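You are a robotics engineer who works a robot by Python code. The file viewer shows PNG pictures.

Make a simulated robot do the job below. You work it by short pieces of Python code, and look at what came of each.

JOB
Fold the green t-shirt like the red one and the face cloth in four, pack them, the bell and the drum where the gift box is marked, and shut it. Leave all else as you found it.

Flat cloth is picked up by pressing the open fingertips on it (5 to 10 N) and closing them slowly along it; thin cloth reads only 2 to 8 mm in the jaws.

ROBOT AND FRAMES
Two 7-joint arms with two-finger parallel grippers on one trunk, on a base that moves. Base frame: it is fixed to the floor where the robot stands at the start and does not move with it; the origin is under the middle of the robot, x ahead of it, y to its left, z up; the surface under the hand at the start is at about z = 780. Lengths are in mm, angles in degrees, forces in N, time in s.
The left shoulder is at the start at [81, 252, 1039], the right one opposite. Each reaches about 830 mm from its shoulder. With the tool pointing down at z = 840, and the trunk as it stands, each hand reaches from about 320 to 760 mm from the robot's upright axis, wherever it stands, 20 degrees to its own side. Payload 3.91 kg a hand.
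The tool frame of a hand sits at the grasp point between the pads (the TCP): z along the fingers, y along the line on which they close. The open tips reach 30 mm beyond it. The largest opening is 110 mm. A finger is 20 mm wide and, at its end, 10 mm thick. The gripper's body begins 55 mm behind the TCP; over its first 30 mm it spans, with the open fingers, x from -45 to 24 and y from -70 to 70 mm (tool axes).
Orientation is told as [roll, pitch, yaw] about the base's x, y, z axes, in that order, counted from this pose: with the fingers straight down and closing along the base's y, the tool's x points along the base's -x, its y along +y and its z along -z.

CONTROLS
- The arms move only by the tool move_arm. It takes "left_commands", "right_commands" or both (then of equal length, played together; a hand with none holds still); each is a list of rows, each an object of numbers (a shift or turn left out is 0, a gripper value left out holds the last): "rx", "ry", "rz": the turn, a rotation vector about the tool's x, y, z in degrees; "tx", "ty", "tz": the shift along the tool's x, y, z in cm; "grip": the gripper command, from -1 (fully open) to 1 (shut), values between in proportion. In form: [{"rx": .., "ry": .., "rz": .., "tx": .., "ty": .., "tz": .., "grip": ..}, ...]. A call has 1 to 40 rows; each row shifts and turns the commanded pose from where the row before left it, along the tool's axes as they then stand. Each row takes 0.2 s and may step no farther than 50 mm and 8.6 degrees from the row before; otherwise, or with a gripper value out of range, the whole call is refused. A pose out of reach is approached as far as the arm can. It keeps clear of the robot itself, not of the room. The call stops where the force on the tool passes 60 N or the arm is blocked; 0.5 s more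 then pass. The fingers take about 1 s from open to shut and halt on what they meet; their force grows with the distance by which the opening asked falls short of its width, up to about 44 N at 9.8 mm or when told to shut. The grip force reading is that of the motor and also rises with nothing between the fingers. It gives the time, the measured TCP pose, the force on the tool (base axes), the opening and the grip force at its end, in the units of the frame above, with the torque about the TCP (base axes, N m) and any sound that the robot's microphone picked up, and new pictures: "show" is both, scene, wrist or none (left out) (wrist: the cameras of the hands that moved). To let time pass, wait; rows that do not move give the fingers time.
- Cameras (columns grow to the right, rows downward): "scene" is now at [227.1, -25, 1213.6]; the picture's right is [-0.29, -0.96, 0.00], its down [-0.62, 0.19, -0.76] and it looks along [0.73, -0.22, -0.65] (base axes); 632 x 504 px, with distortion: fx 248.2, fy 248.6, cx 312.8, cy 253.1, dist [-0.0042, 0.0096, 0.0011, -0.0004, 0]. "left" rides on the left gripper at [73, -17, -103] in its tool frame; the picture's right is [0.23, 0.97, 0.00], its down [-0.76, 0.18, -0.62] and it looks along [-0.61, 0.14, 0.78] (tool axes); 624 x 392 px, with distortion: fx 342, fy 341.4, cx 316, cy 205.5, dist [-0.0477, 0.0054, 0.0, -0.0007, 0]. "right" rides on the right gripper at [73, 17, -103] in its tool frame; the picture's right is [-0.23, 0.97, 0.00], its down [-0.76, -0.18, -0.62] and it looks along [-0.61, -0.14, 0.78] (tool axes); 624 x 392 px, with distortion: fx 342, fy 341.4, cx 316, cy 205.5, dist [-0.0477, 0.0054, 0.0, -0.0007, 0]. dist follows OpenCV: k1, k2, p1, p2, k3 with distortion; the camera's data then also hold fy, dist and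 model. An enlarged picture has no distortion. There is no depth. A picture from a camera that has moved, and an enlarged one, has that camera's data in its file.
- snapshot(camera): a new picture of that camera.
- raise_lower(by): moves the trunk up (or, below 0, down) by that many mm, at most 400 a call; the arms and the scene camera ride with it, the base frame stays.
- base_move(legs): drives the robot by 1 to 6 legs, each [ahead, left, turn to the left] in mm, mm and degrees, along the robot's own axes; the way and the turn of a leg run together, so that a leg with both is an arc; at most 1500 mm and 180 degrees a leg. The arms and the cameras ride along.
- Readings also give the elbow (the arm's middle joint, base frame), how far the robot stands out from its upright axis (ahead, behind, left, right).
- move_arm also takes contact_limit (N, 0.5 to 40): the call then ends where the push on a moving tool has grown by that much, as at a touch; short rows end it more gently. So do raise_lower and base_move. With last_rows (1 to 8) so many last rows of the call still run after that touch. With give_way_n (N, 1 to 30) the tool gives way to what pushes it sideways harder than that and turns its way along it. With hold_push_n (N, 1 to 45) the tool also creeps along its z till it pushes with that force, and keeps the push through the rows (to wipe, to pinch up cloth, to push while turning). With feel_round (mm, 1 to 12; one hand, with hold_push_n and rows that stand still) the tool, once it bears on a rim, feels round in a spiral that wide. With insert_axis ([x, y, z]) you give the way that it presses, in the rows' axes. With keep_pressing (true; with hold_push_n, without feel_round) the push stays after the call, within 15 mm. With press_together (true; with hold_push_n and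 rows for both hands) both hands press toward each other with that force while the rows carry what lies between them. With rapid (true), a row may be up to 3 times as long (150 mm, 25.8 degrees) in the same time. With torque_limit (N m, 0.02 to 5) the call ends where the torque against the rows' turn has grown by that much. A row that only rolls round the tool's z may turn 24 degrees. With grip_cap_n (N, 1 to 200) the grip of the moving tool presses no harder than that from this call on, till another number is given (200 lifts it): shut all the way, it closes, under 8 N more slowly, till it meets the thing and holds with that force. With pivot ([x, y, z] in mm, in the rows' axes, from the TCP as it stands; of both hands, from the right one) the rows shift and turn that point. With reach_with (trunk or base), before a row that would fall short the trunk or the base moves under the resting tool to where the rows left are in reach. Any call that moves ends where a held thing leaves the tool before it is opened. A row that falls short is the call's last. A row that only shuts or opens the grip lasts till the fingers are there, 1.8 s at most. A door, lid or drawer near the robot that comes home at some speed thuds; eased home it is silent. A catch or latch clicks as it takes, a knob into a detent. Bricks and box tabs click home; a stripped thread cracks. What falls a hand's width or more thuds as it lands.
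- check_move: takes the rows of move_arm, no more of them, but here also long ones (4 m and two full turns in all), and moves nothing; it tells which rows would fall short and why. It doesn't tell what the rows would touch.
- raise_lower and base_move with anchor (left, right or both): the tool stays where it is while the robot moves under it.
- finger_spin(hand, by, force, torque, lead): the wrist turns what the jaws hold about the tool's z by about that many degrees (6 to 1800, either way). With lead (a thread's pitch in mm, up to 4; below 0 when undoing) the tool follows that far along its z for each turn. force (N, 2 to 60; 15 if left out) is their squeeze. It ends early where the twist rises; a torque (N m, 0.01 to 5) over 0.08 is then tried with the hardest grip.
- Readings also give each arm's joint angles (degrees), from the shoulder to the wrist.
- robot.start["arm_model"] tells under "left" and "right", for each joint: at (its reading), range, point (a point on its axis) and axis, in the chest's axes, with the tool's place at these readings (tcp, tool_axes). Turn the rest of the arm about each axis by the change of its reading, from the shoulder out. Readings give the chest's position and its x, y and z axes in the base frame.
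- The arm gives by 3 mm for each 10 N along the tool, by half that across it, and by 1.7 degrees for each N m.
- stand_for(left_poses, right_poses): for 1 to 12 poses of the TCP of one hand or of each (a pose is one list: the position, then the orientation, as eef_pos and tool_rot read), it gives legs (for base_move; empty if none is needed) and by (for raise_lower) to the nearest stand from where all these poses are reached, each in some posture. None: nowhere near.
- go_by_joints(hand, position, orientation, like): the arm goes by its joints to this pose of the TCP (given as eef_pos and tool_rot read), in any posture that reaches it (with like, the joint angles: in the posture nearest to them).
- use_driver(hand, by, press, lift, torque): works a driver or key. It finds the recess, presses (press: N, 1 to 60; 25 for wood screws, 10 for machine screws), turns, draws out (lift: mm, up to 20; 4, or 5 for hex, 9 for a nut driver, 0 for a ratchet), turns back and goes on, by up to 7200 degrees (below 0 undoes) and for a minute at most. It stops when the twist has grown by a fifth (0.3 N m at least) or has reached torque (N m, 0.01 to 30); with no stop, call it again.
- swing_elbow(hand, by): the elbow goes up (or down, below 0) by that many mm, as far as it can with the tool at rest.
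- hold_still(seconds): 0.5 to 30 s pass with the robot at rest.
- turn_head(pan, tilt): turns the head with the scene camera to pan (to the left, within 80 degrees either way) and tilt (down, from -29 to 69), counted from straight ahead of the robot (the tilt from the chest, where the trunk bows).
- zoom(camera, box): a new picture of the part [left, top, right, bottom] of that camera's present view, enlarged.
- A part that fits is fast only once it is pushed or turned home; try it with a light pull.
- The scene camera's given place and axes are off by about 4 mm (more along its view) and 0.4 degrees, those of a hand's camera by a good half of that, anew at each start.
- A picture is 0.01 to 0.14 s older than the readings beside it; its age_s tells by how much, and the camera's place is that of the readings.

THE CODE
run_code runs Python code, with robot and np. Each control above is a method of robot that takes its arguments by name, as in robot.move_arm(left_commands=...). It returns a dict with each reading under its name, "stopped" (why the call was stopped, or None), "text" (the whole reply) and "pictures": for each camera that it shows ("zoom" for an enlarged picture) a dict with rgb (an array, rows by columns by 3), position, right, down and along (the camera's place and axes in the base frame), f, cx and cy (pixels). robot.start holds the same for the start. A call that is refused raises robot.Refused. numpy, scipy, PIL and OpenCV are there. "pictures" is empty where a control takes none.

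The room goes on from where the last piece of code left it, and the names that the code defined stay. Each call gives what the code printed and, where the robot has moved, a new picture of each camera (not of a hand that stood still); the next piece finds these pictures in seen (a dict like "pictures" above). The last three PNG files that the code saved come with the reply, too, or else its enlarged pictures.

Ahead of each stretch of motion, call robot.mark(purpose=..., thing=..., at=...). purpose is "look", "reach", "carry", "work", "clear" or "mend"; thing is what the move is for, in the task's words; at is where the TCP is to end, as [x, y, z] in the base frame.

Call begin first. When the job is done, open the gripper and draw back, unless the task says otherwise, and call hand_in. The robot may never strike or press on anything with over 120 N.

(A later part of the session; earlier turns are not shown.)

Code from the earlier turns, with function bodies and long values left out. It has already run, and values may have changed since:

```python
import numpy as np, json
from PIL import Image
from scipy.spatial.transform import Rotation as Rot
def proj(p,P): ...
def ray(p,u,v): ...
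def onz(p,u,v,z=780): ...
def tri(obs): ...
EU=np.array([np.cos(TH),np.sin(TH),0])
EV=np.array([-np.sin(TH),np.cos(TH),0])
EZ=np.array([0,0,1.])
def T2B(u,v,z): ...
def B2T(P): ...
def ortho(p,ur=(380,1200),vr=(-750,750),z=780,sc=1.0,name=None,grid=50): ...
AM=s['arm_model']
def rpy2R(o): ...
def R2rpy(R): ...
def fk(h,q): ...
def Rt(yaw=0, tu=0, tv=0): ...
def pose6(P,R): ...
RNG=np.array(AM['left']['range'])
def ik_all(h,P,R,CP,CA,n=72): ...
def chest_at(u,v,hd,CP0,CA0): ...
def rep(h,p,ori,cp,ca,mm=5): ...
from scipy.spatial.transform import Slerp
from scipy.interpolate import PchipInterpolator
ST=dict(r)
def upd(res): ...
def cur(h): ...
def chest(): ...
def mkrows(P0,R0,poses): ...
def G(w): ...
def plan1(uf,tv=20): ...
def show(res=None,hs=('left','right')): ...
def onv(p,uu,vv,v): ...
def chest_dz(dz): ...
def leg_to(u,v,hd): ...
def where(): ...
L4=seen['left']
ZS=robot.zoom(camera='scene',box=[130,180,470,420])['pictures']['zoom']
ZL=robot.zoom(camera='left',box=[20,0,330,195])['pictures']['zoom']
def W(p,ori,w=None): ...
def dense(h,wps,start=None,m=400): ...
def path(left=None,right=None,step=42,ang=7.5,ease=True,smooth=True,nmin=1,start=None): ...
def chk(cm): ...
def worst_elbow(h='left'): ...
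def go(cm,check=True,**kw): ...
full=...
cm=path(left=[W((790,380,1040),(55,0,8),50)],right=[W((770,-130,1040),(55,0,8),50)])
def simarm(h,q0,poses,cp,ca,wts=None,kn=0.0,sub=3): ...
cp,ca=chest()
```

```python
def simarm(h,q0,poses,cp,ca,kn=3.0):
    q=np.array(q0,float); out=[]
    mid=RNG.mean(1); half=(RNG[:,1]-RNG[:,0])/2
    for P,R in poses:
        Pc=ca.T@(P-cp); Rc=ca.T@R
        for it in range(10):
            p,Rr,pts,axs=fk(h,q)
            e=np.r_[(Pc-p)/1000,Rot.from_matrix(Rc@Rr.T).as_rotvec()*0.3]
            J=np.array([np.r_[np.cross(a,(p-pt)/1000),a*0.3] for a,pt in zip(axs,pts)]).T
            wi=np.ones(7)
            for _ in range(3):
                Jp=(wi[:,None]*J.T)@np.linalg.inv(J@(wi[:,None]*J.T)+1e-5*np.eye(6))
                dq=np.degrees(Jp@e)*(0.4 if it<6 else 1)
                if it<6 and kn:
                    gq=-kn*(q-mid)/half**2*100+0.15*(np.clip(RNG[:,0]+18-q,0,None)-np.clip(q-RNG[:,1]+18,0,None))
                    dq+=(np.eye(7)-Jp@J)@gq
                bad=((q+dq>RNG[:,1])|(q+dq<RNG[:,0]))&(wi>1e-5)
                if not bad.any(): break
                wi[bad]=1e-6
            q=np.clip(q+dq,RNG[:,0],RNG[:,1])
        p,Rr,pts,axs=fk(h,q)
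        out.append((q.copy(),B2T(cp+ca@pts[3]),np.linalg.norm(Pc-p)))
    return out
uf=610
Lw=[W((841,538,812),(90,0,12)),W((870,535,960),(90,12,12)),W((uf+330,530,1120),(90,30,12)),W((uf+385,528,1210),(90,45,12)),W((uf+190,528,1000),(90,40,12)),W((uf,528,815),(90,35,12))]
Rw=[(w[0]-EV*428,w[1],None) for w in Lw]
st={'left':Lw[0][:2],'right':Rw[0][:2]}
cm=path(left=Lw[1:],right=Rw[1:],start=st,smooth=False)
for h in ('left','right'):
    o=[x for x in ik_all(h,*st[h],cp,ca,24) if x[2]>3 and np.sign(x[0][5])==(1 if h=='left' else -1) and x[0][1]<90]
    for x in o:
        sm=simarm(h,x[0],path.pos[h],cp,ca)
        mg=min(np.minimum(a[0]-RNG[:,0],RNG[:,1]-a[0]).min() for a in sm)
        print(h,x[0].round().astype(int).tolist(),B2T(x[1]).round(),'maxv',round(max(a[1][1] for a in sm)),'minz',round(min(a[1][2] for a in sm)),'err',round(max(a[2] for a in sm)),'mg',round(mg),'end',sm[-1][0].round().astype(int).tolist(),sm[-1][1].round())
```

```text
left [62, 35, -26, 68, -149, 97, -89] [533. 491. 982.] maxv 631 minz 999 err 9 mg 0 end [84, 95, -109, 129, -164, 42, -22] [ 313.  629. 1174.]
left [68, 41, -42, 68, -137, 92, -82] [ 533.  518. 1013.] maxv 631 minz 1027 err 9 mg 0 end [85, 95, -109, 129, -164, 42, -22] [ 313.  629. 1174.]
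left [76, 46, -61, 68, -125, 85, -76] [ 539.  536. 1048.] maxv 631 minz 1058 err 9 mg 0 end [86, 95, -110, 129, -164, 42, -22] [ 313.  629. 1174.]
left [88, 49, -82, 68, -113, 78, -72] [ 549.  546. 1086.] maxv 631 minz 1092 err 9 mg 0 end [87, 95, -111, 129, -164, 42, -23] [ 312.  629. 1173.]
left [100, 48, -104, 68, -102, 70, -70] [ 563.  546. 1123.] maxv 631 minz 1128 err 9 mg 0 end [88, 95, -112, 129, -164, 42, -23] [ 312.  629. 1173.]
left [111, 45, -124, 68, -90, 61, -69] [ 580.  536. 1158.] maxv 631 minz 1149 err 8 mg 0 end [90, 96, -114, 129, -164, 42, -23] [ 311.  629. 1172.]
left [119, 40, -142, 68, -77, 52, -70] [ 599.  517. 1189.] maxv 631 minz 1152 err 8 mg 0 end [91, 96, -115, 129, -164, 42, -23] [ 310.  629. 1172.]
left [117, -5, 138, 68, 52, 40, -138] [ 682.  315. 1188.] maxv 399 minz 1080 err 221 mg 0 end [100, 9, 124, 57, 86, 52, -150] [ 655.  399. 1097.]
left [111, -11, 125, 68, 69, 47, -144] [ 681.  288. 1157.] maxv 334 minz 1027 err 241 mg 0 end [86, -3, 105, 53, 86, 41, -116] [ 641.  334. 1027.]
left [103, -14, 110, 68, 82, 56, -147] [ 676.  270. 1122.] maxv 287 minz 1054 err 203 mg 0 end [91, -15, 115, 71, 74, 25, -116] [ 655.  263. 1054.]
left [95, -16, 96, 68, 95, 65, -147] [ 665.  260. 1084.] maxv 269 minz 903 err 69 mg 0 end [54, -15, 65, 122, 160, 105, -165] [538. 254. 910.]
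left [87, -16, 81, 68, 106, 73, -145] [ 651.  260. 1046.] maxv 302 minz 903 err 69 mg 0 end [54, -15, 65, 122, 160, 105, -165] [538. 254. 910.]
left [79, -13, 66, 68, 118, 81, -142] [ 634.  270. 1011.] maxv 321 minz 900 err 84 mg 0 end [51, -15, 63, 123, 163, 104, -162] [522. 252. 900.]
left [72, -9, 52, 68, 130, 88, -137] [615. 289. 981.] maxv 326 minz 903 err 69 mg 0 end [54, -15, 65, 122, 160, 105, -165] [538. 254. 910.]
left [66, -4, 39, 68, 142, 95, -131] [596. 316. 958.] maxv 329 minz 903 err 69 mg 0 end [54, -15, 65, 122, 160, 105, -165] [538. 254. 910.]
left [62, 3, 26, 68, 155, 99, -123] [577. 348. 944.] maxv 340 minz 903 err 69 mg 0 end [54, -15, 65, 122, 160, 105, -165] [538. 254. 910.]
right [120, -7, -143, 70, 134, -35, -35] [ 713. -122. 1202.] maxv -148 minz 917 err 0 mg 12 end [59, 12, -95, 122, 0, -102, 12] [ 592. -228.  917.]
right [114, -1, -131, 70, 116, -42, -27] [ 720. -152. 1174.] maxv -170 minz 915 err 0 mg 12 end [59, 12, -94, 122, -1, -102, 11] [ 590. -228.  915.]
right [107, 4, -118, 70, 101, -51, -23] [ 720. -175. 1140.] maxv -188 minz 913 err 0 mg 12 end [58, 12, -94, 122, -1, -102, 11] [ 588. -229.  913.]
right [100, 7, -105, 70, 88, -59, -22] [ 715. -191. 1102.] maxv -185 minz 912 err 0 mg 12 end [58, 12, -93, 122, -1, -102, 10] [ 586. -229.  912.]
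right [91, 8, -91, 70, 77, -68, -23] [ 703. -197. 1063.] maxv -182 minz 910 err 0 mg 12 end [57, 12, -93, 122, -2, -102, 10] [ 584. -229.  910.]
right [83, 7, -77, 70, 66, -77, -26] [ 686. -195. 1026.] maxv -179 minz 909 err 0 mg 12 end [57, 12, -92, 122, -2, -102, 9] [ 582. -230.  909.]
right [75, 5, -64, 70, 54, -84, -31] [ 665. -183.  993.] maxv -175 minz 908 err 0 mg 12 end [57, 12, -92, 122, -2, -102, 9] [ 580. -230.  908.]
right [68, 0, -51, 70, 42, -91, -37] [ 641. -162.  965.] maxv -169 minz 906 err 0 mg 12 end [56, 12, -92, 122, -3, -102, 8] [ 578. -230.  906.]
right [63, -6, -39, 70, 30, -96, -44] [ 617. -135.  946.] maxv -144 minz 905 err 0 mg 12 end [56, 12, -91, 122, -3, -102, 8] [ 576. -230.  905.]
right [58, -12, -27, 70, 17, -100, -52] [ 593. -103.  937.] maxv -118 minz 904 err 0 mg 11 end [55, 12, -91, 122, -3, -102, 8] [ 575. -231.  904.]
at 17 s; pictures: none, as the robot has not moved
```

```python
import time
def step1(uf,tv,te=30):
    Lw=[W((841,538,812),(90,0,tv)),W((870,535,960),(90,12,tv)),W((uf+330,530,1120),(90,30,tv)),W((uf+385,528,1210),(90,45,tv)),W((uf+190,528,1000),(90,40,tv)),W((uf,528,815),(90,te,tv))]
    Rw=[(w[0]-EV*428,w[1],None) for w in Lw]
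    st={'left':Lw[0][:2],'right':Rw[0][:2]}
    path(left=Lw[1:],right=Rw[1:],start=st,smooth=False); return st,dict(path.pos)
t0=time.time()
for tv in (12,):
  st,pos=step1(620,tv)
  for (u0,v0,hd) in [(300,140,5),(300,200,0),(300,200,8),(270,200,0),(300,240,0),(320,240,8)]:
    cp,ca=chest_at(u0,v0,hd,*chest_dz(139)); print('stand',u0,v0,hd)
    h='left'
    o=[x for x in ik_all(h,*st[h],cp,ca,18) if x[2]>3 and x[0][5]>0 and x[0][1]<90 and x[1][2]<1080]
    for x in o:
        sm=simarm(h,x[0],pos[h],cp,ca)
        mg=min(np.minimum(a[0]-RNG[:,0],RNG[:,1]-a[0]).min() for a in sm)
        print('  ',x[0].round().astype(int).tolist(),B2T(x[1]).round(),'maxv',round(max(a[1][1] for a in sm)),'minz',round(min(a[1][2] for a in sm)),'err',round(max(a[2] for a in sm)),'mg',round(mg),'end',sm[-1][0].round().astype(int).tolist(),sm[-1][1].round())
print(time.time()-t0)
```

```text
stand 300 140 5
   [65, 28, -35, 72, -149, 101, -77] [539. 557. 976.] maxv 719 minz 994 err 185 mg 1 end [-46, 105, 43, 135, -156, 86, -63] [ 411.  719. 1201.]
   [74, 36, -56, 72, -132, 93, -68] [ 548.  592. 1021.] maxv 717 minz 1034 err 191 mg 1 end [-50, 109, 49, 135, -156, 89, -68] [ 433.  713. 1202.]
   [88, 40, -81, 72, -116, 83, -61] [ 563.  609. 1072.] maxv 717 minz 1081 err 206 mg 1 end [-56, 115, 57, 135, -155, 93, -75] [ 469.  699. 1200.]
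   [65, -14, 35, 72, 137, 96, -124] [574. 350. 957.] maxv 583 minz 848 err 52 mg 0 end [-4, 38, -17, 137, 164, 77, -54] [218. 583. 928.]
   [60, -4, 17, 72, 154, 103, -114] [556. 399. 935.] maxv 583 minz 848 err 52 mg 0 end [-4, 38, -17, 137, 164, 77, -54] [218. 583. 928.]
stand 300 200 0
   [59, 29, -33, 81, -149, 106, -69] [553. 602. 960.] maxv 762 minz 982 err 10 mg 0 end [46, 73, -68, 140, -164, 80, -15] [ 413.  762. 1073.]
   [70, 39, -54, 81, -133, 97, -59] [ 568.  641. 1009.] maxv 762 minz 1024 err 10 mg 0 end [46, 73, -68, 140, -164, 80, -15] [ 413.  762. 1073.]
   [85, 44, -80, 81, -118, 86, -51] [ 588.  660. 1067.] maxv 762 minz 1074 err 10 mg 0 end [47, 73, -69, 140, -164, 80, -15] [ 414.  762. 1074.]
   [60, -18, 34, 81, 135, 99, -122] [569. 364. 943.] maxv 531 minz 851 err 25 mg 0 end [-5, 14, -8, 141, 163, 85, -75] [230. 531. 880.]
   [54, -7, 17, 81, 152, 107, -111] [554. 421. 917.] maxv 583 minz 852 err 38 mg 0 end [-6, 25, -15, 141, 159, 84, -62] [232. 583. 898.]
stand 300 200 8
   [66, 17, -35, 71, -156, 104, -76] [543. 571. 964.] maxv 755 minz 985 err 0 mg 0 end [105, 57, -133, 136, -164, 74, 6] [ 475.  748. 1138.]
   [74, 25, -54, 71, -138, 98, -65] [ 554.  610. 1002.] maxv 755 minz 1018 err 0 mg 0 end [106, 57, -133, 136, -164, 74, 6] [ 476.  747. 1139.]
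   [85, 30, -76, 71, -122, 89, -58] [ 569.  633. 1051.] maxv 755 minz 1049 err 0 mg 0 end [105, 57, -132, 136, -164, 74, 5] [ 472.  749. 1135.]
   [61, -15, 17, 71, 146, 101, -111] [549. 413. 946.] maxv 432 minz 853 err 19 mg 0 end [7, -20, 6, 135, 159, 84, -117] [278. 337. 872.]
stand 270 200 0
   [65, 27, -35, 72, -150, 103, -72] [547. 587. 974.] maxv 756 minz 993 err 3 mg 0 end [110, 64, -139, 137, -164, 73, 9] [ 487.  741. 1154.]
   [74, 35, -56, 72, -132, 95, -62] [ 559.  622. 1018.] maxv 756 minz 1032 err 1 mg 0 end [113, 62, -142, 137, -164, 72, 12] [ 496.  737. 1159.]
   [87, 39, -81, 72, -116, 85, -55] [ 576.  639. 1070.] maxv 756 minz 1067 err 1 mg 0 end [112, 62, -141, 137, -164, 72, 11] [ 494.  738. 1158.]
   [65, -16, 35, 72, 135, 96, -118] [560. 377. 959.] maxv 529 minz 854 err 24 mg 0 end [1, 14, -9, 137, 163, 87, -76] [233. 529. 869.]
   [60, -6, 17, 72, 153, 104, -108] [547. 428. 936.] maxv 529 minz 854 err 24 mg 0 end [1, 14, -9, 137, 163, 87, -76] [233. 529. 869.]
stand 300 240 0
   [60, 25, -33, 82, -153, 108, -67] [560. 617. 951.] maxv 781 minz 974 err 7 mg 0 end [97, 59, -126, 141, -163, 85, 10] [ 532.  765. 1114.]
   [69, 34, -53, 82, -135, 100, -55] [577. 658. 998.] maxv 781 minz 1015 err 7 mg 0 end [97, 59, -126, 141, -163, 85, 10] [ 533.  765. 1114.]
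   [84, 39, -78, 82, -120, 89, -47] [ 598.  680. 1056.] maxv 781 minz 1058 err 7 mg 0 end [97, 59, -126, 141, -163, 85, 11] [ 533.  765. 1115.]
   [54, -12, 16, 82, 149, 107, -109] [550. 433. 919.] maxv 480 minz 856 err 14 mg 1 end [-2, -20, 5, 141, 159, 81, -110] [252. 380. 883.]
stand 320 240 8
   [55, -8, -1, 78, 161, 109, -99] [543. 478. 920.] maxv 464 minz 855 err 10 mg 0 end [-1, -3, -10, 139, 159, 85, -95] [238. 458. 864.]
   [62, 15, -34, 78, -159, 108, -72] [553. 595. 946.] maxv 778 minz 970 err 0 mg 0 end [105, 47, -136, 139, -164, 82, 16] [ 541.  756. 1131.]
   [71, 23, -53, 78, -141, 102, -60] [567. 639. 986.] maxv 778 minz 1005 err 0 mg 0 end [105, 47, -136, 139, -164, 82, 16] [ 541.  756. 1132.]
   [83, 29, -74, 78, -125, 93, -51] [ 586.  667. 1037.] maxv 778 minz 1044 err 6 mg 1 end [92, 53, -118, 139, -162, 85, 3] [ 501.  774. 1093.]
10.270313501358032
at 17 s; pictures: none, as the robot has not moved
```

```python
for tv,uf,te in ((12,620,25),):
  st,pos=step1(uf,tv,te)
  for (u0,v0,hd) in [(321,41,5),(290,100,5),(280,140,5),(260,140,0),(270,200,0),(290,200,8),(290,140,15)]:
    cp,ca=chest_at(u0,v0,hd,*chest_dz(139)); print('stand',u0,v0,hd)
    h='left'
    o=[x for x in ik_all(h,*st[h],cp,ca,18) if x[2]>3 and x[0][5]<0 and x[0][1]<90 and x[1][2]<1040]
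    for x in o:
        sm=simarm(h,x[0],pos[h],cp,ca)
        mg=min(np.minimum(a[0]-RNG[:,0],RNG[:,1]-a[0]).min() for a in sm)
        print('  ',x[0].round().astype(int).tolist(),B2T(x[1]).round(),'maxv',round(max(a[1][1] for a in sm)),'minz',round(min(a[1][2] for a in sm)),'err',round(max(a[2] for a in sm)),'mg',round(mg),'end',sm[-1][0].round().astype(int).tolist(),sm[-1][1].round())
```

```text
stand 321 41 5
   [57, 19, 1, 69, 3, -103, 74] [547. 422. 942.] maxv 561 minz 945 err 0 mg 3 end [-10, 46, 16, 128, 30, -73, 104] [235. 534. 977.]
   [59, 30, -16, 69, 22, -100, 86] [536. 470. 964.] maxv 585 minz 968 err 0 mg 8 end [-12, 51, 15, 128, 31, -71, 109] [238. 550. 996.]
   [65, 39, -36, 69, 39, -94, 96] [ 533.  511. 1000.] maxv 598 minz 1004 err 0 mg 13 end [-13, 54, 14, 128, 31, -69, 111] [ 241.  560. 1008.]
   [81, -15, 71, 69, -66, -79, 36] [ 643.  263. 1022.] maxv 436 minz 873 err 0 mg 8 end [0, 24, 24, 128, 24, -85, 81] [250. 436. 895.]
   [72, -10, 52, 69, -50, -89, 42] [617. 287. 980.] maxv 454 minz 883 err 0 mg 10 end [-2, 28, 22, 128, 26, -83, 85] [243. 454. 907.]
   [64, -2, 34, 69, -34, -97, 51] [591. 324. 950.] maxv 479 minz 901 err 0 mg 5 end [-4, 33, 20, 128, 27, -80, 91] [238. 478. 925.]
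   [59, 8, 18, 69, -16, -101, 62] [567. 371. 937.] maxv 521 minz 933 err 0 mg 2 end [-7, 40, 18, 128, 29, -77, 98] [234. 508. 950.]
stand 290 100 5
   [61, 11, 0, 66, -3, -103, 77] [542. 441. 947.] maxv 600 minz 948 err 0 mg 3 end [3, 48, -1, 130, 23, -80, 115] [253. 599. 963.]
   [63, 22, -17, 66, 16, -101, 88] [535. 489. 963.] maxv 627 minz 967 err 0 mg 6 end [3, 56, -6, 130, 25, -77, 122] [263. 624. 991.]
   [68, 31, -37, 66, 34, -97, 99] [534. 530. 994.] maxv 641 minz 996 err 0 mg 11 end [4, 60, -9, 130, 26, -75, 127] [ 272.  639. 1011.]
   [77, 38, -59, 66, 51, -89, 107] [ 541.  559. 1035.] maxv 650 minz 1009 err 0 mg 14 end [6, 64, -13, 130, 26, -73, 131] [ 280.  649. 1027.]
   [75, -16, 53, 66, -56, -86, 49] [595. 312. 997.] maxv 523 minz 883 err 0 mg 8 end [4, 31, 8, 130, 18, -87, 97] [244. 523. 902.]
   [67, -8, 35, 66, -40, -94, 56] [574. 347. 965.] maxv 539 minz 893 err 0 mg 7 end [3, 34, 6, 130, 19, -86, 101] [244. 539. 913.]
   [63, 1, 17, 66, -22, -100, 66] [556. 392. 948.] maxv 567 minz 915 err 0 mg 4 end [3, 41, 3, 130, 21, -83, 107] [246. 567. 934.]
stand 280 140 5
   [62, 7, 0, 65, -7, -103, 79] [540. 454. 946.] maxv 626 minz 932 err 0 mg 2 end [9, 46, -10, 132, 19, -85, 119] [266. 626. 944.]
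   [63, 17, -17, 65, 12, -103, 91] [535. 503. 959.] maxv 650 minz 958 err 0 mg 5 end [12, 52, -15, 132, 20, -83, 125] [277. 650. 967.]
   [68, 26, -36, 65, 31, -99, 101] [536. 546. 987.] maxv 664 minz 976 err 0 mg 9 end [14, 56, -19, 132, 21, -82, 129] [285. 663. 983.]
   [77, 33, -58, 65, 48, -92, 110] [ 544.  577. 1027.] maxv 671 minz 988 err 0 mg 12 end [15, 58, -22, 132, 22, -81, 132] [291. 671. 993.]
   [68, -13, 35, 65, -44, -94, 59] [567. 360. 970.] maxv 572 minz 888 err 0 mg 7 end [8, 33, -2, 132, 14, -89, 106] [254. 572. 904.]
   [63, -4, 17, 65, -26, -100, 68] [551. 404. 950.] maxv 594 minz 903 err 0 mg 4 end [8, 38, -5, 132, 16, -88, 111] [257. 594. 918.]
stand 260 140 0
   [61, 13, 0, 66, -2, -104, 81] [539. 464. 947.] maxv 627 minz 939 err 0 mg 2 end [4, 45, -3, 132, 19, -85, 119] [266. 627. 948.]
   [62, 23, -17, 66, 17, -102, 93] [535. 513. 963.] maxv 653 minz 967 err 0 mg 6 end [5, 52, -7, 132, 21, -82, 126] [278. 652. 975.]
   [68, 32, -37, 66, 35, -97, 103] [538. 554. 995.] maxv 668 minz 988 err 0 mg 10 end [6, 57, -11, 132, 22, -80, 131] [288. 667. 994.]
   [77, 39, -60, 66, 52, -89, 111] [ 547.  582. 1037.] maxv 678 minz 1002 err 0 mg 12 end [7, 60, -14, 132, 23, -79, 135] [ 296.  677. 1008.]
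   [84, -19, 73, 66, -72, -77, 48] [ 601.  308. 1037.] maxv 520 minz 865 err 0 mg 3 end [5, 22, 9, 132, 11, -91, 95] [251. 520. 879.]
   [74, -15, 53, 66, -56, -87, 53] [582. 331. 994.] maxv 540 minz 873 err 0 mg 9 end [5, 26, 7, 132, 12, -90, 99] [251. 540. 888.]
   [67, -7, 34, 66, -39, -96, 60] [564. 367. 963.] maxv 558 minz 883 err 0 mg 7 end [4, 29, 6, 132, 14, -90, 103] [252. 558. 898.]
   [62, 2, 17, 66, -21, -101, 70] [549. 414. 946.] maxv 591 minz 905 err 0 mg 3 end [4, 37, 2, 132, 16, -87, 111] [256. 591. 919.]
stand 270 200 0
   [58, 5, 1, 72, -8, -107, 84] [540. 484. 930.] maxv 710 minz 933 err 0 mg 1 end [15, 53, -25, 136, 15, -89, 138] [324. 709. 968.]
   [60, 17, -16, 72, 11, -107, 97] [540. 540. 944.] maxv 698 minz 948 err 0 mg 1 end [13, 50, -22, 136, 14, -90, 134] [315. 698. 956.]
   [65, 27, -35, 72, 30, -103, 108] [547. 587. 974.] maxv 709 minz 968 err 0 mg 6 end [15, 53, -25, 136, 15, -89, 138] [324. 709. 968.]
   [74, 35, -56, 72, 48, -95, 118] [ 559.  622. 1018.] maxv 714 minz 974 err 0 mg 8 end [16, 54, -27, 136, 16, -89, 139] [328. 714. 974.]
   [65, -16, 35, 72, -45, -96, 62] [560. 377. 959.] maxv 589 minz 868 err 0 mg 4 end [6, 25, -4, 136, 4, -95, 107] [266. 589. 882.]
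   [60, -6, 17, 72, -27, -104, 72] [547. 428. 936.] maxv 610 minz 878 err 0 mg 1 end [6, 29, -7, 136, 6, -94, 112] [271. 610. 892.]
stand 290 200 8
   [61, -4, 0, 67, -15, -104, 80] [539. 467. 942.] maxv 648 minz 903 err 0 mg 1 end [18, 37, -23, 134, 10, -94, 120] [286. 648. 908.]
   [63, 7, -17, 67, 4, -106, 92] [537. 519. 948.] maxv 676 minz 929 err 0 mg 1 end [22, 43, -30, 134, 12, -93, 127] [300. 676. 929.]
   [67, 16, -35, 67, 23, -103, 104] [541. 566. 970.] maxv 689 minz 940 err 0 mg 5 end [24, 46, -33, 134, 14, -92, 131] [308. 688. 940.]
   [75, 24, -55, 67, 41, -97, 113] [ 551.  603. 1007.] maxv 694 minz 946 err 0 mg 10 end [25, 47, -35, 134, 14, -91, 132] [312. 694. 946.]
   [63, -14, 17, 67, -34, -100, 70] [547. 416. 953.] maxv 627 minz 888 err 0 mg 3 end [16, 33, -20, 134, 7, -95, 115] [278. 627. 895.]
stand 290 140 15
   [70, -6, 1, 51, -16, -96, 76] [540. 435. 981.] maxv 600 minz 912 err 0 mg 9 end [24, 39, -23, 126, 17, -89, 112] [260. 600. 916.]
   [71, 3, -17, 51, 3, -97, 85] [534. 473. 984.] maxv 616 minz 926 err 0 mg 9 end [26, 42, -26, 126, 19, -87, 116] [264. 616. 929.]
   [75, 10, -36, 51, 22, -95, 94] [ 533.  508. 1000.] maxv 627 minz 939 err 0 mg 11 end [28, 45, -30, 126, 20, -86, 119] [268. 627. 940.]
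   [81, 16, -55, 51, 40, -91, 102] [ 536.  536. 1026.] maxv 635 minz 947 err 0 mg 15 end [30, 47, -32, 126, 21, -85, 121] [271. 635. 947.]
   [71, -14, 20, 51, -35, -92, 68] [549. 399. 990.] maxv 589 minz 903 err 0 mg 10 end [23, 37, -21, 126, 16, -89, 110] [258. 589. 909.]
at 17 s; pictures: none, as the robot has not moved
```

```python
cp,ca=chest()
def best_post(h,P,R,like):
    o=ik_all(h,P,R,cp,ca,120); return min(o,key=lambda x:np.abs(x[0]-np.array(like)).sum())
def jpath(h,q1):
    q0=np.array(ST[h+'_joint angles'])
    for a in np.linspace(0,1,11):
        p,R,pts,axs=fk(h,q0+(q1-q0)*a); tip=p+30*R[:,2]
        print('  tip',B2T(cp+ca@tip).round(),'wrist',B2T(cp+ca@pts[5]).round(),'elb',B2T(cp+ca@pts[3]).round())
PL,RL,_=W((841,528,880),(90,0,12)); PR,RR_,_=W((841,100,880),(90,0,12))
qL=best_post('left',PL,RL,[72,-6,38,72,-38,-98,50]); print(qL); jpath('left',qL[0])
qR=best_post('right',PR,RR_,[100,7,-95,72,82,-66,-22]); print(qR); jpath('right',qR[0])
```

```text
(array([  70.09152345,   -6.00910624,   37.79649608,   75.92978493,
        -42.42338903, -103.21841391,   44.99873988]), array([669.40560203, 132.55213954, 976.52734284]), np.float64(11.781586089494397))
  tip [ 789.  385. 1010.] wrist [ 790.  355. 1228.] elb [ 556.  556. 1215.]
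  tip [ 853.  253. 1065.] wrist [ 798.  323. 1266.] elb [ 582.  534. 1203.]
  tip [ 888.  145. 1174.] wrist [ 802.  302. 1301.] elb [ 604.  511. 1186.]
  tip [ 901.  100. 1315.] wrist [ 804.  297. 1329.] elb [ 622.  487. 1166.]
  tip [ 906.  140. 1450.] wrist [ 807.  307. 1348.] elb [ 636.  462. 1143.]
  tip [ 920.  256. 1530.] wrist [ 815.  332. 1352.] elb [ 644.  437. 1118.]
  tip [ 942.  412. 1519.] wrist [ 826.  366. 1338.] elb [ 648.  412. 1090.]
  tip [ 962.  554. 1407.] wrist [ 838.  405. 1303.] elb [ 647.  386. 1061.]
  tip [ 959.  632. 1222.] wrist [ 848.  443. 1244.] elb [ 640.  359. 1032.]
  tip [ 918.  622. 1017.] wrist [ 851.  473. 1164.] elb [ 628.  331. 1004.]
  tip [841. 534. 851.] wrist [ 841.  489. 1066.] elb [612. 302. 977.]
(array([100.12895612,  12.0181487 , -92.81926442,  77.74463251,
        83.65616961, -71.06481857, -19.40372653]), array([ 635.17678061, -397.27019157, 1111.65295527]), np.float64(35.01814869549332))
  tip [ 768. -124. 1012.] wrist [ 768. -154. 1230.] elb [ 612. -395. 1344.]
  tip [ 811. -240. 1035.] wrist [ 781. -270. 1250.] elb [ 549. -456. 1336.]
  tip [ 817. -337. 1029.] wrist [ 769. -375. 1240.] elb [ 493. -501. 1298.]
  tip [ 808. -393.  990.] wrist [ 752. -447. 1195.] elb [ 457. -528. 1236.]
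  tip [ 803. -395.  929.] wrist [ 749. -474. 1127.] elb [ 448. -534. 1164.]
  tip [ 811. -344.  868.] wrist [ 768. -450. 1056.] elb [ 469. -518. 1094.]
  tip [ 827. -252.  827.] wrist [ 804. -380. 1005.] elb [ 515. -482. 1042.]
  tip [ 839. -142.  812.] wrist [ 841. -276.  986.] elb [ 575. -430. 1017.]
  tip [841. -35. 817.] wrist [ 864. -157.  998.] elb [ 637. -365. 1023.]
  tip [838.  50. 831.] wrist [ 863.  -40. 1030.] elb [ 687. -293. 1057.]
  tip [841. 106. 851.] wrist [ 841.   61. 1066.] elb [ 717. -218. 1112.]
at 17 s; pictures: none, as the robot has not moved
```

```python
def gbj(h,p,ori,like):
    P,R,_=W(p,ori); q=best_post(h,P,R,like); print('target',q[0].round(),B2T(q[1]).round())
    try:
        res=robot.go_by_joints(hand=h,position=[float(x) for x in P],orientation=[float(x) for x in R2rpy(R)],like=[float(x) for x in q[0]])
        show(res); return res
    except robot.Refused as e: print('refused',e)
robot.mark(purpose="reach",thing="green t-shirt (hem)",at=T2B(841,110,812).tolist())
r=gbj('right',(835,70,960),(90,0,12),[105,12,-95,80,88,-75,-20])
```

```text
target [110.  18. -93.  87.  91. -75. -17.] [ 720. -255. 1167.]
refused it found no way there; nothing moved
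at 17 s; pictures: scene
```

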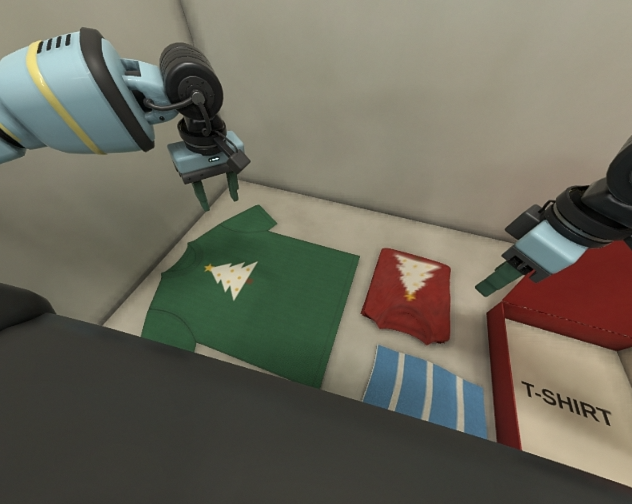

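```python
def fkv(h,Q):
    m=AM[h]; n=len(Q); R=np.tile(np.eye(3),(n,1,1)); t=np.zeros((n,3)); pts=[]
    for i in range(7):
        p=np.array(m['point'][i]); a=np.array(m['axis'][i]); a=a/np.linalg.norm(a)
        pts.append(R@p+t)
        Ri=Rot.from_rotvec(np.radians(Q[:,i]-m['at'][i])[:,None]*a).as_matrix()
        t=np.einsum('nij,nj->ni',R,p-Ri@p)+t; R=R@Ri
    return R@np.array(m['tcp'])+t, R@np.array(m['tool_axes']).T, np.stack(pts,1)
MT=np.array([EU,EV,EZ])
def evalj(h,q0,Q1,k=13):
    n=len(Q1); a=np.linspace(0,1,k)
    Q=(q0+(Q1[:,None,:]-q0)*a[None,:,None]).reshape(-1,7)
    p,R,pts=fkv(h,Q)
    P=((cp+p@ca.T)@MT.T).reshape(n,k,3); E=((cp+pts[:,3]@ca.T)@MT.T).reshape(n,k,3); Wr=((cp+pts[:,5]@ca.T)@MT.T).reshape(n,k,3)
    Rb=(ca@R).reshape(n,k,3,3)
    d=P[:,-1]-P[:,0]; tt=np.clip(np.einsum('nkj,nj->nk',P-P[:,:1],d)/(d*d).sum(1)[:,None],0,1)
    dev=np.linalg.norm(P-P[:,:1]-tt[...,None]*d[:,None],axis=2).max(1)
    sink=np.minimum(P[:,0,2],P[:,-1,2])-P[:,:,2].min(1)
    plen=np.linalg.norm(np.diff(P,axis=1),axis=2).sum(1)
    return P,E,Wr,Rb,dev,sink,plen
rng=np.random.default_rng(0)
def search(h,lo,hi,goalP,goalR,qg,extra,iters=8,n=3000):
    q0=np.array(ST[h+'_joint angles']); lo=np.array(lo,float); hi=np.array(hi,float)
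    Q=rng.uniform(lo,hi,(n,7))
    for it in range(iters):
        P,E,Wr,Rb,dev,sink,plen=evalj(h,q0,Q)
        angl=np.degrees(Rot.from_matrix(np.transpose(Rb[:,-1],(0,2,1))@goalR).magnitude())
        c=plen+np.linalg.norm(P[:,-1]-B2T(goalP),axis=1)+2*angl+1.5*np.abs(Q-qg).sum(1)/2+10*np.clip(dev-165,0,None)+10*np.clip(sink-30,0,None)+extra(P,E,Wr)
        i=np.argsort(c)[:100]; best=Q[i[0]]
        if it<iters-1: Q=np.clip(np.r_[Q[i],Q[i][rng.integers(0,100,n-100)]+rng.normal(size=(n-100,7))*Q[i].std(0)*0.8],lo,hi)
    j=i[0]; print(h,best.round(),'cost',c[j].round(),'dev',dev[j].round(),'sink',sink[j].round(),'len',plen[j].round(),'ang',angl[j].round(),'end',P[j,-1].round(),(MT@Rb[j,-1][:,2]).round(2))
    jpath(h,best); return best
exL=lambda P,E,Wr: 10*np.clip(P[:,:,1].max(1)-500,0,None)+20*np.clip(E[:,:,1].max(1)-557,0,None)+10*np.clip(900-P[:,:,2].min(1),0,None)+10*np.clip(P[:,:,0].max(1)-1020,0,None)+10*np.clip(150-P[:,:,1].min(1),0,None)
qa=search('left',[30,-10,-120,50,-80,-105,-20],[150,60,45,125,120,-20,150],PL,RL,qL[0],exL)
exR=lambda P,E,Wr: 10*np.clip(930-P[:,:,2].min(1),0,None)+10*np.clip((P[:,:,0]*(P[:,:,1]<-150)).max(1)-820,0,None)
qb=search('right',[30,0,-130,50,20,-110,-80],[150,70,-20,135,150,-20,60],PR,RR_,qR[0],exR)
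```

```text
left [ 104.   50. -120.   80.  -80.  -20.  -20.] cost 964.0 dev 61.0 sink 0.0 len 267.0 ang 97.0 end [959. 402. 900.] [ 0.88 -0.37 -0.28]
  tip [ 789.  385. 1010.] wrist [ 790.  355. 1228.] elb [ 556.  556. 1215.]
  tip [814. 365. 981.] wrist [ 800.  364. 1201.] elb [ 557.  556. 1207.]
  tip [838. 348. 957.] wrist [ 807.  375. 1173.] elb [ 558.  555. 1199.]
  tip [863. 335. 936.] wrist [ 812.  385. 1145.] elb [ 559.  555. 1191.]
  tip [887. 327. 920.] wrist [ 815.  396. 1116.] elb [ 559.  555. 1183.]
  tip [911. 325. 907.] wrist [ 816.  408. 1088.] elb [ 559.  555. 1175.]
  tip [933. 328. 898.] wrist [ 815.  420. 1060.] elb [ 559.  555. 1167.]
  tip [952. 337. 892.] wrist [ 812.  433. 1032.] elb [ 559.  555. 1159.]
  tip [968. 351. 889.] wrist [ 807.  446. 1005.] elb [ 558.  555. 1151.]
  tip [979. 369. 889.] wrist [800. 459. 979.] elb [ 556.  555. 1143.]
  tip [985. 391. 891.] wrist [791. 473. 954.] elb [ 555.  555. 1135.]
right [ 63.  69. -37. 135.  85. -72. -19.] cost 881.0 dev 160.0 sink 5.0 len 369.0 ang 24.0 end [ 729. -152. 1013.] [ 0.22  0.52 -0.83]
  tip [ 768. -124. 1012.] wrist [ 768. -154. 1230.] elb [ 612. -395. 1344.]
  tip [ 778. -186. 1027.] wrist [ 761. -210. 1245.] elb [ 572. -430. 1349.]
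  tip [ 777. -237. 1035.] wrist [ 748. -259. 1252.] elb [ 533. -462. 1341.]
  tip [ 769. -275. 1036.] wrist [ 731. -300. 1251.] elb [ 497. -489. 1322.]
  tip [ 759. -297. 1029.] wrist [ 714. -329. 1241.] elb [ 470. -510. 1294.]
  tip [ 750. -302. 1016.] wrist [ 701. -346. 1226.] elb [ 451. -525. 1258.]
  tip [ 745. -291. 1002.] wrist [ 692. -349. 1208.] elb [ 444. -533. 1219.]
  tip [ 742. -266.  990.] wrist [ 688. -340. 1191.] elb [ 449. -534. 1179.]
  tip [ 741. -230.  984.] wrist [ 688. -319. 1177.] elb [ 464. -529. 1143.]
  tip [ 740. -185.  983.] wrist [ 689. -288. 1171.] elb [ 490. -517. 1113.]
  tip [ 736. -136.  988.] wrist [ 688. -250. 1171.] elb [ 523. -499. 1092.]
at 17 s; pictures: none, as the robot has not moved
```

```python
def search2(h,lo,hi,goalP,goalR,qg,extra,exq,iters=14,n=3000):
    q0=np.array(ST[h+'_joint angles']); lo=np.array(lo,float); hi=np.array(hi,float)
    Q=rng.uniform(lo,hi,(n,7))
    for it in range(iters):
        P,E,Wr,Rb,dev,sink,plen=evalj(h,q0,Q)
        angl=np.degrees(Rot.from_matrix(np.transpose(Rb[:,-1],(0,2,1))@goalR).magnitude())
        c=plen+np.linalg.norm(P[:,-1]-B2T(goalP),axis=1)+2*angl+1.5*np.abs(Q-qg).sum(1)/2+10*np.clip(dev-170,0,None)+10*np.clip(sink-30,0,None)+extra(P,E,Wr)+exq(Q)
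        i=np.argsort(c)[:100]; best=Q[i[0]]
        if it<iters-1: Q=np.clip(np.r_[Q[i],Q[i][rng.integers(0,100,n-100)]+rng.normal(size=(n-100,7))*Q[i].std(0)*0.8],lo,hi)
    j=i[0]; print(h,best.round(),'cost',c[j].round(),'dev',dev[j].round(),'sink',sink[j].round(),'len',plen[j].round(),'ang',angl[j].round(),'end',P[j,-1].round(),(MT@Rb[j,-1][:,2]).round(2))
    jpath(h,best); return best
def after(h,q,wps):
    p,R,_,_=fk(h,q); path(**{h:wps},start={h:(cp+ca@p,ca@R)})
    sm=simarm(h,q,path.pos[h],cp,ca)
    print('  then: maxv',round(max(a[1][1] for a in sm)),'err',round(max(a[2] for a in sm)),'end',sm[-1][0].round(),sm[-1][1].round()); return sm
after('right',qb,[(PR,RR_,None)])
for j3lo in (-120,-40,10):
    qa=search2('left',[30,-10,j3lo,50,-80,-105,-20],[150,60,60,135,130,-15,150],PL,RL,qL[0],exL,lambda Q:10*np.clip(np.abs(Q[:,4]+Q[:,2]+5)-30,0,None))
    after('left',qa,[(PL,RL,None)])
```

```text
then: maxv -208 err 0 end [ 85.  10. -70.  78.  65. -87. -24.] [ 692. -208. 1038.]
left [ 30.  52. -21.  98. -14. -15. 103.] cost 1029.0 dev 167.0 sink 0.0 len 538.0 ang 90.0 end [871. 499. 900.] [ 0.98 -0.01 -0.18]
  tip [ 789.  385. 1010.] wrist [ 790.  355. 1228.] elb [ 556.  556. 1215.]
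  tip [791. 318. 983.] wrist [ 794.  357. 1200.] elb [ 558.  556. 1182.]
  tip [793. 259. 977.] wrist [ 795.  363. 1171.] elb [ 555.  557. 1149.]
  tip [802. 215. 987.] wrist [ 793.  372. 1141.] elb [ 547.  557. 1117.]
  tip [ 820.  193. 1006.] wrist [ 789.  383. 1110.] elb [ 535.  557. 1087.]
  tip [ 846.  195. 1023.] wrist [ 782.  398. 1080.] elb [ 518.  557. 1059.]
  tip [ 877.  223. 1032.] wrist [ 770.  415. 1048.] elb [ 497.  557. 1034.]
  tip [ 906.  274. 1024.] wrist [ 755.  434. 1018.] elb [ 472.  557. 1013.]
  tip [924. 341. 997.] wrist [736. 455. 988.] elb [445. 557. 995.]
  tip [924. 419. 952.] wrist [712. 478. 960.] elb [415. 556. 982.]
  tip [901. 499. 895.] wrist [684. 501. 934.] elb [383. 556. 974.]
  then: maxv 564 err 0 end [  67.   39.  -29.   76.   37. -106.   95.] [ 539.  509. 1008.]
left [ 30.  52. -21.  98. -14. -15. 112.] cost 1029.0 dev 167.0 sink 0.0 len 538.0 ang 86.0 end [872. 499. 900.] [ 0.98 -0.01 -0.18]
  tip [ 789.  385. 1010.] wrist [ 790.  355. 1228.] elb [ 556.  556. 1215.]
  tip [791. 318. 983.] wrist [ 794.  357. 1200.] elb [ 558.  556. 1182.]
  tip [793. 259. 977.] wrist [ 795.  363. 1171.] elb [ 555.  557. 1149.]
  tip [802. 215. 987.] wrist [ 793.  372. 1141.] elb [ 548.  557. 1118.]
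  tip [ 820.  193. 1006.] wrist [ 789.  384. 1111.] elb [ 535.  557. 1087.]
  tip [ 846.  195. 1024.] wrist [ 782.  398. 1080.] elb [ 518.  557. 1059.]
  tip [ 878.  223. 1032.] wrist [ 771.  415. 1049.] elb [ 497.  557. 1034.]
  tip [ 906.  274. 1024.] wrist [ 756.  434. 1018.] elb [ 473.  557. 1013.]
  tip [925. 342. 997.] wrist [736. 455. 988.] elb [445. 557. 995.]
  tip [925. 419. 952.] wrist [713. 478. 960.] elb [415. 556. 982.]
  tip [901. 499. 895.] wrist [685. 502. 934.] elb [384. 556. 974.]
  then: maxv 569 err 0 end [  68.   40.  -32.   76.   39. -105.   96.] [ 538.  514. 1014.]
left [ 30.  49.  10. 123. -45. -15.  59.] cost 1905.0 dev 212.0 sink 9.0 len 602.0 ang 147.0 end [ 789.  500. 1258.] [ 0.79 -0.    0.62]
  tip [ 789.  385. 1010.] wrist [ 790.  355. 1228.] elb [ 556.  556. 1215.]
  tip [ 798.  309. 1002.] wrist [ 784.  346. 1218.] elb [ 559.  555. 1184.]
  tip [ 802.  243. 1016.] wrist [ 776.  345. 1209.] elb [ 557.  555. 1152.]
  tip [ 806.  195. 1050.] wrist [ 767.  350. 1201.] elb [ 551.  555. 1121.]
  tip [ 813.  171. 1097.] wrist [ 756.  361. 1193.] elb [ 539.  555. 1091.]
  tip [ 822.  175. 1149.] wrist [ 744.  378. 1184.] elb [ 523.  556. 1063.]
  tip [ 833.  206. 1198.] wrist [ 730.  399. 1175.] elb [ 502.  556. 1038.]
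  tip [ 842.  260. 1237.] wrist [ 712.  423. 1165.] elb [ 477.  556. 1016.]
  tip [ 844.  332. 1263.] wrist [ 692.  449. 1155.] elb [449. 557. 998.]
  tip [ 835.  415. 1276.] wrist [ 667.  475. 1147.] elb [418. 557. 984.]
  tip [ 812.  500. 1276.] wrist [ 639.  500. 1141.] elb [385. 557. 975.]
  then: maxv 554 err 0 end [  62.   11.   12.   76.  -12. -112.   64.] [573. 386. 952.]
at 17 s; pictures: none, as the robot has not moved
```

```python
exL2=lambda P,E,Wr: 10*np.clip(P[:,:,1].max(1)-500,0,None)+20*np.clip((E[:,:,1]-(557-np.minimum(np.arange(13)*12,60))).max(1),0,None)+10*np.clip(900-P[:,:,2].min(1),0,None)+10*np.clip(P[:,:,0].max(1)-1040,0,None)+10*np.clip(80-P[:,:,1].min(1),0,None)
for j3lo in (-120,-40,0):
    qa=search2('left',[10,-15,j3lo,35,-80,-105,-20],[150,60,60,135,130,-15,150],PL,RL,qL[0],exL2,lambda Q:10*np.clip(np.abs(Q[:,4]+Q[:,2]+5)-30,0,None))
    after('left',qa,[(PL,RL,None)])
```

```text
left [ 136.   16. -120.   74.   91.  -65.  127.] cost 1474.0 dev 170.0 sink 0.0 len 655.0 ang 30.0 end [ 971.  231. 1079.] [ 0.46  0.15 -0.87]
  tip [ 789.  385. 1010.] wrist [ 790.  355. 1228.] elb [ 556.  556. 1215.]
  tip [ 794.  285. 1014.] wrist [ 803.  340. 1227.] elb [ 571.  542. 1222.]
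  tip [ 806.  196. 1048.] wrist [ 816.  324. 1226.] elb [ 584.  528. 1230.]
  tip [ 835.  129. 1100.] wrist [ 827.  309. 1226.] elb [ 596.  513. 1239.]
  tip [ 884.   91. 1152.] wrist [ 838.  293. 1226.] elb [ 607.  497. 1247.]
  tip [ 945.   85. 1188.] wrist [ 847.  278. 1227.] elb [ 617.  480. 1257.]
  tip [1005.  104. 1197.] wrist [ 856.  262. 1229.] elb [ 625.  463. 1266.]
  tip [1048.  140. 1177.] wrist [ 864.  247. 1232.] elb [ 632.  445. 1275.]
  tip [1061.  181. 1136.] wrist [ 872.  232. 1235.] elb [ 638.  427. 1284.]
  tip [1039.  215. 1090.] wrist [ 878.  217. 1240.] elb [ 642.  408. 1293.]
  tip [ 985.  235. 1053.] wrist [ 884.  202. 1245.] elb [ 645.  389. 1302.]
  then: maxv 554 err 0 end [ 86.  51. -68.  76.  62. -91. 108.] [ 540.  554. 1089.]
left [ 90.  16. -39.  92.  38. -67.  87.] cost 1649.0 dev 170.0 sink 0.0 len 741.0 ang 84.0 end [ 979.  148. 1205.] [ 0.84 -0.41 -0.36]
  tip [ 789.  385. 1010.] wrist [ 790.  355. 1228.] elb [ 556.  556. 1215.]
  tip [ 806.  271. 1025.] wrist [ 796.  331. 1236.] elb [ 573.  542. 1207.]
  tip [ 814.  167. 1076.] wrist [ 800.  309. 1244.] elb [ 588.  528. 1197.]
  tip [ 823.   92. 1154.] wrist [ 803.  288. 1251.] elb [ 602.  513. 1186.]
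  tip [ 841.   54. 1241.] wrist [ 805.  270. 1258.] elb [ 614.  498. 1173.]
  tip [ 873.   52. 1316.] wrist [ 807.  255. 1264.] elb [ 625.  482. 1159.]
  tip [ 918.   76. 1360.] wrist [ 808.  243. 1269.] elb [ 634.  465. 1144.]
  tip [ 966.  109. 1364.] wrist [ 810.  234. 1273.] elb [ 641.  448. 1129.]
  tip [1005.  135. 1329.] wrist [ 813.  229. 1275.] elb [ 646.  431. 1113.]
  tip [1020.  144. 1266.] wrist [ 816.  226. 1276.] elb [ 649.  414. 1097.]
  tip [1004.  136. 1194.] wrist [ 820.  226. 1274.] elb [ 650.  396. 1080.]
  then: maxv 530 err 0 end [  72.   44.  -41.   76.   46. -101.  100.] [ 537.  529. 1034.]
left [114.  -4.   0.  77.  36. -90.  61.] cost 2210.0 dev 171.0 sink 0.0 len 1039.0 ang 99.0 end [ 918.  194. 1492.] [ 0.8  -0.58 -0.15]
  tip [ 789.  385. 1010.] wrist [ 790.  355. 1228.] elb [ 556.  556. 1215.]
  tip [ 830.  247. 1075.] wrist [ 795.  322. 1279.] elb [ 579.  534. 1220.]
  tip [ 841.  128. 1191.] wrist [ 792.  293. 1328.] elb [ 600.  511. 1225.]
  tip [ 830.   59. 1338.] wrist [ 784.  271. 1374.] elb [ 618.  487. 1228.]
  tip [ 814.   53. 1485.] wrist [ 773.  258. 1415.] elb [ 634.  462. 1230.]
  tip [ 815.  100. 1602.] wrist [ 761.  252. 1452.] elb [ 647.  436. 1232.]
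  tip [ 842.  171. 1664.] wrist [ 751.  254. 1482.] elb [ 658.  410. 1232.]
  tip [ 889.  229. 1667.] wrist [ 745.  262. 1504.] elb [ 667.  383. 1231.]
  tip [ 937.  248. 1623.] wrist [ 745.  275. 1519.] elb [ 673.  356. 1230.]
  tip [ 959.  224. 1556.] wrist [ 752.  289. 1524.] elb [ 677.  329. 1227.]
  tip [ 942.  176. 1487.] wrist [ 765.  303. 1520.] elb [ 679.  302. 1224.]
  then: maxv 552 err 0 end [  73.   45.  -45.   76.   49. -100.  102.] [ 537.  535. 1042.]
at 17 s; pictures: none, as the robot has not moved
```

```python
def search3(h,lo,hi,q1,extraA,extraB,iters=16,n=3000):
    q0=np.array(ST[h+'_joint angles']); lo=np.array(lo,float); hi=np.array(hi,float)
    Q=rng.uniform(lo,hi,(n,7))
    for it in range(iters):
        P,E,Wr,Rb,dev,sink,plen=evalj(h,q0,Q)
        P2,E2,Wr2,Rb2,dev2,sink2,plen2=evalj(h,q1,Q)
        c=plen+plen2+0.5*(np.abs(Q-q0).sum(1)+np.abs(Q-q1).sum(1))+10*np.clip(np.maximum(dev,dev2)-160,0,None)+10*np.clip(np.maximum(sink,sink2)-25,0,None)+extraA(P,E,Wr)+extraB(P2,E2,Wr2)
        i=np.argsort(c)[:100]; best=Q[i[0]]
        if it<iters-1: Q=np.clip(np.r_[Q[i],Q[i][rng.integers(0,100,n-100)]+rng.normal(size=(n-100,7))*Q[i].std(0)*0.8],lo,hi)
    j=i[0]; print(h,best.round(),'cost',c[j].round(),'dev',dev[j].round(),dev2[j].round(),'len',plen[j].round(),plen2[j].round())
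    for a in zip(P[j,::2],Wr[j,::2],E[j,::2]): print('  A',*[x.round() for x in a])
    for a in zip(P2[j,::-2],Wr2[j,::-2],E2[j,::-2]): print('  B',*[x.round() for x in a])
    return best
PL2,RL2,_=W((841,490,920),(90,0,12)); qL2=best_post('left',PL2,RL2,[76,-6,38,76,-42,-102,45]); print(qL2[0].round(),B2T(qL2[1]).round())
exB=lambda P,E,Wr: 10*np.clip(P[:,:,1].max(1)-505,0,None)+20*np.clip(E[:,:,1].max(1)-505,0,None)+10*np.clip(895-P[:,:,2].min(1),0,None)+10*np.clip(P[:,:,0].max(1)-1040,0,None)
qm=search3('left',[10,-15,-130,35,-110,-80,-100],[150,60,60,135,130,80,130],qL2[0],exL2,exB)
```

```text
[  71.  -10.   35.   82.  -46. -109.   45.] [617. 276. 985.]
left [ 65.  16. -73.  48. -90. -80. -24.] cost 1193.0 dev 159.0 119.0 len 490.0 346.0
  A [ 790.  381. 1040.] [ 790.  355. 1228.] [ 556.  556. 1215.]
  A [877. 295. 999.] [ 829.  345. 1175.] [ 584.  533. 1179.]
  A [954. 230. 985.] [ 857.  333. 1112.] [ 603.  507. 1135.]
  A [1012.  204.  985.] [ 872.  320. 1038.] [ 612.  479. 1088.]
  A [1040.  222.  978.] [870. 305. 958.] [ 609.  448. 1038.]
  A [1023.  269.  951.] [851. 289. 873.] [595. 415. 990.]
  A [952. 321. 904.] [811. 270. 788.] [570. 380. 946.]
  B [952. 321. 904.] [811. 270. 788.] [570. 380. 946.]
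  B [962. 361. 973.] [857. 239. 874.] [585. 360. 954.]
  B [ 953.  411. 1011.] [888. 240. 963.] [596. 341. 963.]
  B [ 932.  457. 1017.] [ 901.  271. 1041.] [605. 325. 971.]
  B [904. 487. 998.] [ 897.  324. 1095.] [612. 309. 977.]
  B [873. 499. 962.] [ 876.  389. 1117.] [616. 293. 982.]
  B [841. 490. 920.] [ 841.  451. 1106.] [617. 276. 985.]
at 17 s; pictures: none, as the robot has not moved
```

```python
lowc=lambda P,E,Wr: 20*np.clip(960-Wr[:,:,2].min(1),0,None)+20*np.clip(930-E[:,:,2].min(1),0,None)
for rep_ in range(2):
    qm=search3('left',[10,-15,-130,35,-110,-80,-100],[150,60,60,135,130,80,130],qL2[0],lambda *a:exL2(*a)+lowc(*a),lambda *a:exB(*a)+lowc(*a),iters=22)
```

```text
left [ 77.  16. -64.  62. -80. -80. -36.] cost 1277.0 dev 159.0 111.0 len 549.0 391.0
  A [ 790.  381. 1040.] [ 790.  355. 1228.] [ 556.  556. 1215.]
  A [ 873.  278. 1027.] [ 821.  335. 1200.] [ 584.  533. 1188.]
  A [ 944.  196. 1054.] [ 847.  315. 1165.] [ 606.  507. 1156.]
  A [1000.  161. 1102.] [ 867.  294. 1123.] [ 620.  480. 1119.]
  A [1034.  182. 1138.] [ 880.  273. 1075.] [ 627.  450. 1080.]
  A [1035.  245. 1137.] [ 885.  252. 1020.] [ 625.  418. 1041.]
  A [ 992.  317. 1087.] [880. 231. 960.] [ 616.  385. 1002.]
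  B [ 992.  317. 1087.] [880. 231. 960.] [ 616.  385. 1002.]
  B [ 982.  367. 1122.] [ 895.  225. 1032.] [ 621.  364. 1002.]
  B [ 964.  421. 1124.] [ 901.  244. 1094.] [ 625.  346. 1001.]
  B [ 940.  466. 1097.] [ 899.  285. 1136.] [626. 328. 999.]
  B [ 911.  495. 1048.] [ 889.  339. 1154.] [625. 311. 996.]
  B [878. 503. 986.] [ 870.  398. 1144.] [622. 294. 991.]
  B [841. 490. 920.] [ 841.  451. 1106.] [617. 276. 985.]
left [ 77.  16. -64.  62. -80. -80. -71.] cost 1277.0 dev 160.0 111.0 len 549.0 390.0
  A [ 790.  381. 1040.] [ 790.  355. 1228.] [ 556.  556. 1215.]
  A [ 873.  278. 1027.] [ 821.  335. 1200.] [ 584.  533. 1188.]
  A [ 945.  196. 1054.] [ 847.  315. 1165.] [ 606.  508. 1156.]
  A [1001.  161. 1102.] [ 867.  295. 1124.] [ 620.  480. 1120.]
  A [1035.  183. 1139.] [ 880.  274. 1075.] [ 627.  450. 1080.]
  A [1035.  246. 1137.] [ 885.  253. 1021.] [ 625.  418. 1041.]
  A [ 992.  318. 1087.] [880. 232. 960.] [ 616.  385. 1003.]
  B [ 992.  318. 1087.] [880. 232. 960.] [ 616.  385. 1003.]
  B [ 982.  368. 1122.] [ 895.  226. 1032.] [ 621.  365. 1002.]
  B [ 964.  421. 1125.] [ 901.  245. 1094.] [ 625.  346. 1001.]
  B [ 940.  467. 1097.] [ 899.  285. 1137.] [626. 329. 999.]
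  B [ 911.  495. 1048.] [ 889.  339. 1154.] [625. 311. 996.]
  B [878. 503. 986.] [ 870.  398. 1144.] [622. 294. 991.]
  B [841. 490. 920.] [ 841.  451. 1106.] [617. 276. 985.]
at 17 s; pictures: none, as the robot has not moved
```

```python
def gq(h,q):
    cp,ca=chest(); p,R,_,_=fk(h,np.array(q,float))
    try:
        res=robot.go_by_joints(hand=h,position=[float(x) for x in cp+ca@p],orientation=[float(x) for x in R2rpy(ca@R)],like=[float(x) for x in q])
        show(res); return res
    except robot.Refused as e: print('refused',e)
r=gq('right',[64,69,-38,132,85,-72,-19])
```

```text
t 21.0 stopped None
left T [ 791.   380.8 1040.8] z [-0.    0.14 -0.99] y [-0.82  0.57  0.08] w 50.4 gf 0.1 F [ 0.3  0.1 -0.2] elb [ 559.  554. 1216.] q [122, 51, -94, 102, -89, 98, -79]
right T [ 745.5 -165.6 1010.8] z [ 0.24  0.49 -0.84] y [-0.96  0.24 -0.13] w 50.5 gf 0.0 F [-0.   0.1  1.2] elb [ 525. -500. 1092.] q [63, 69, -37, 132, 85, -72, -19]
at 21 s; pictures: scene, right
```

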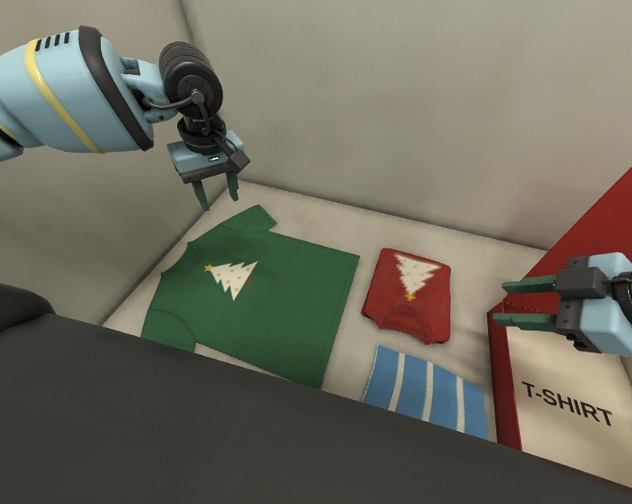

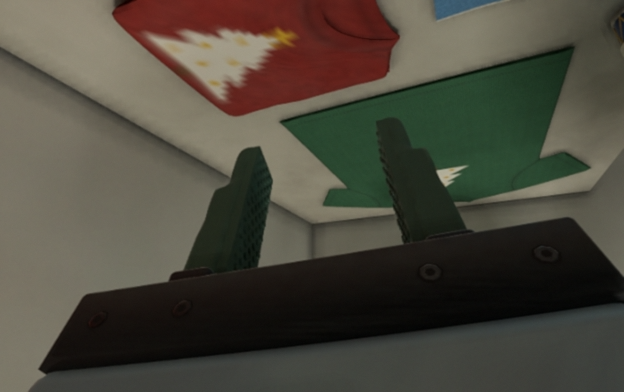

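```python
robot.mark(purpose="reach",thing="green t-shirt (shoulder)",at=T2B(841,538,812).tolist())
r=gq('left',[77,16,-64,62,-80,-78,-30])
if r is not None and r['stopped'] is None and abs(ST['left_joint angles'][5]+78)<15:
    cp,ca=chest()
    r=gq('left',qL2[0])
```

```text
refused it found no way there; nothing moved
at 21 s; pictures: scene
```

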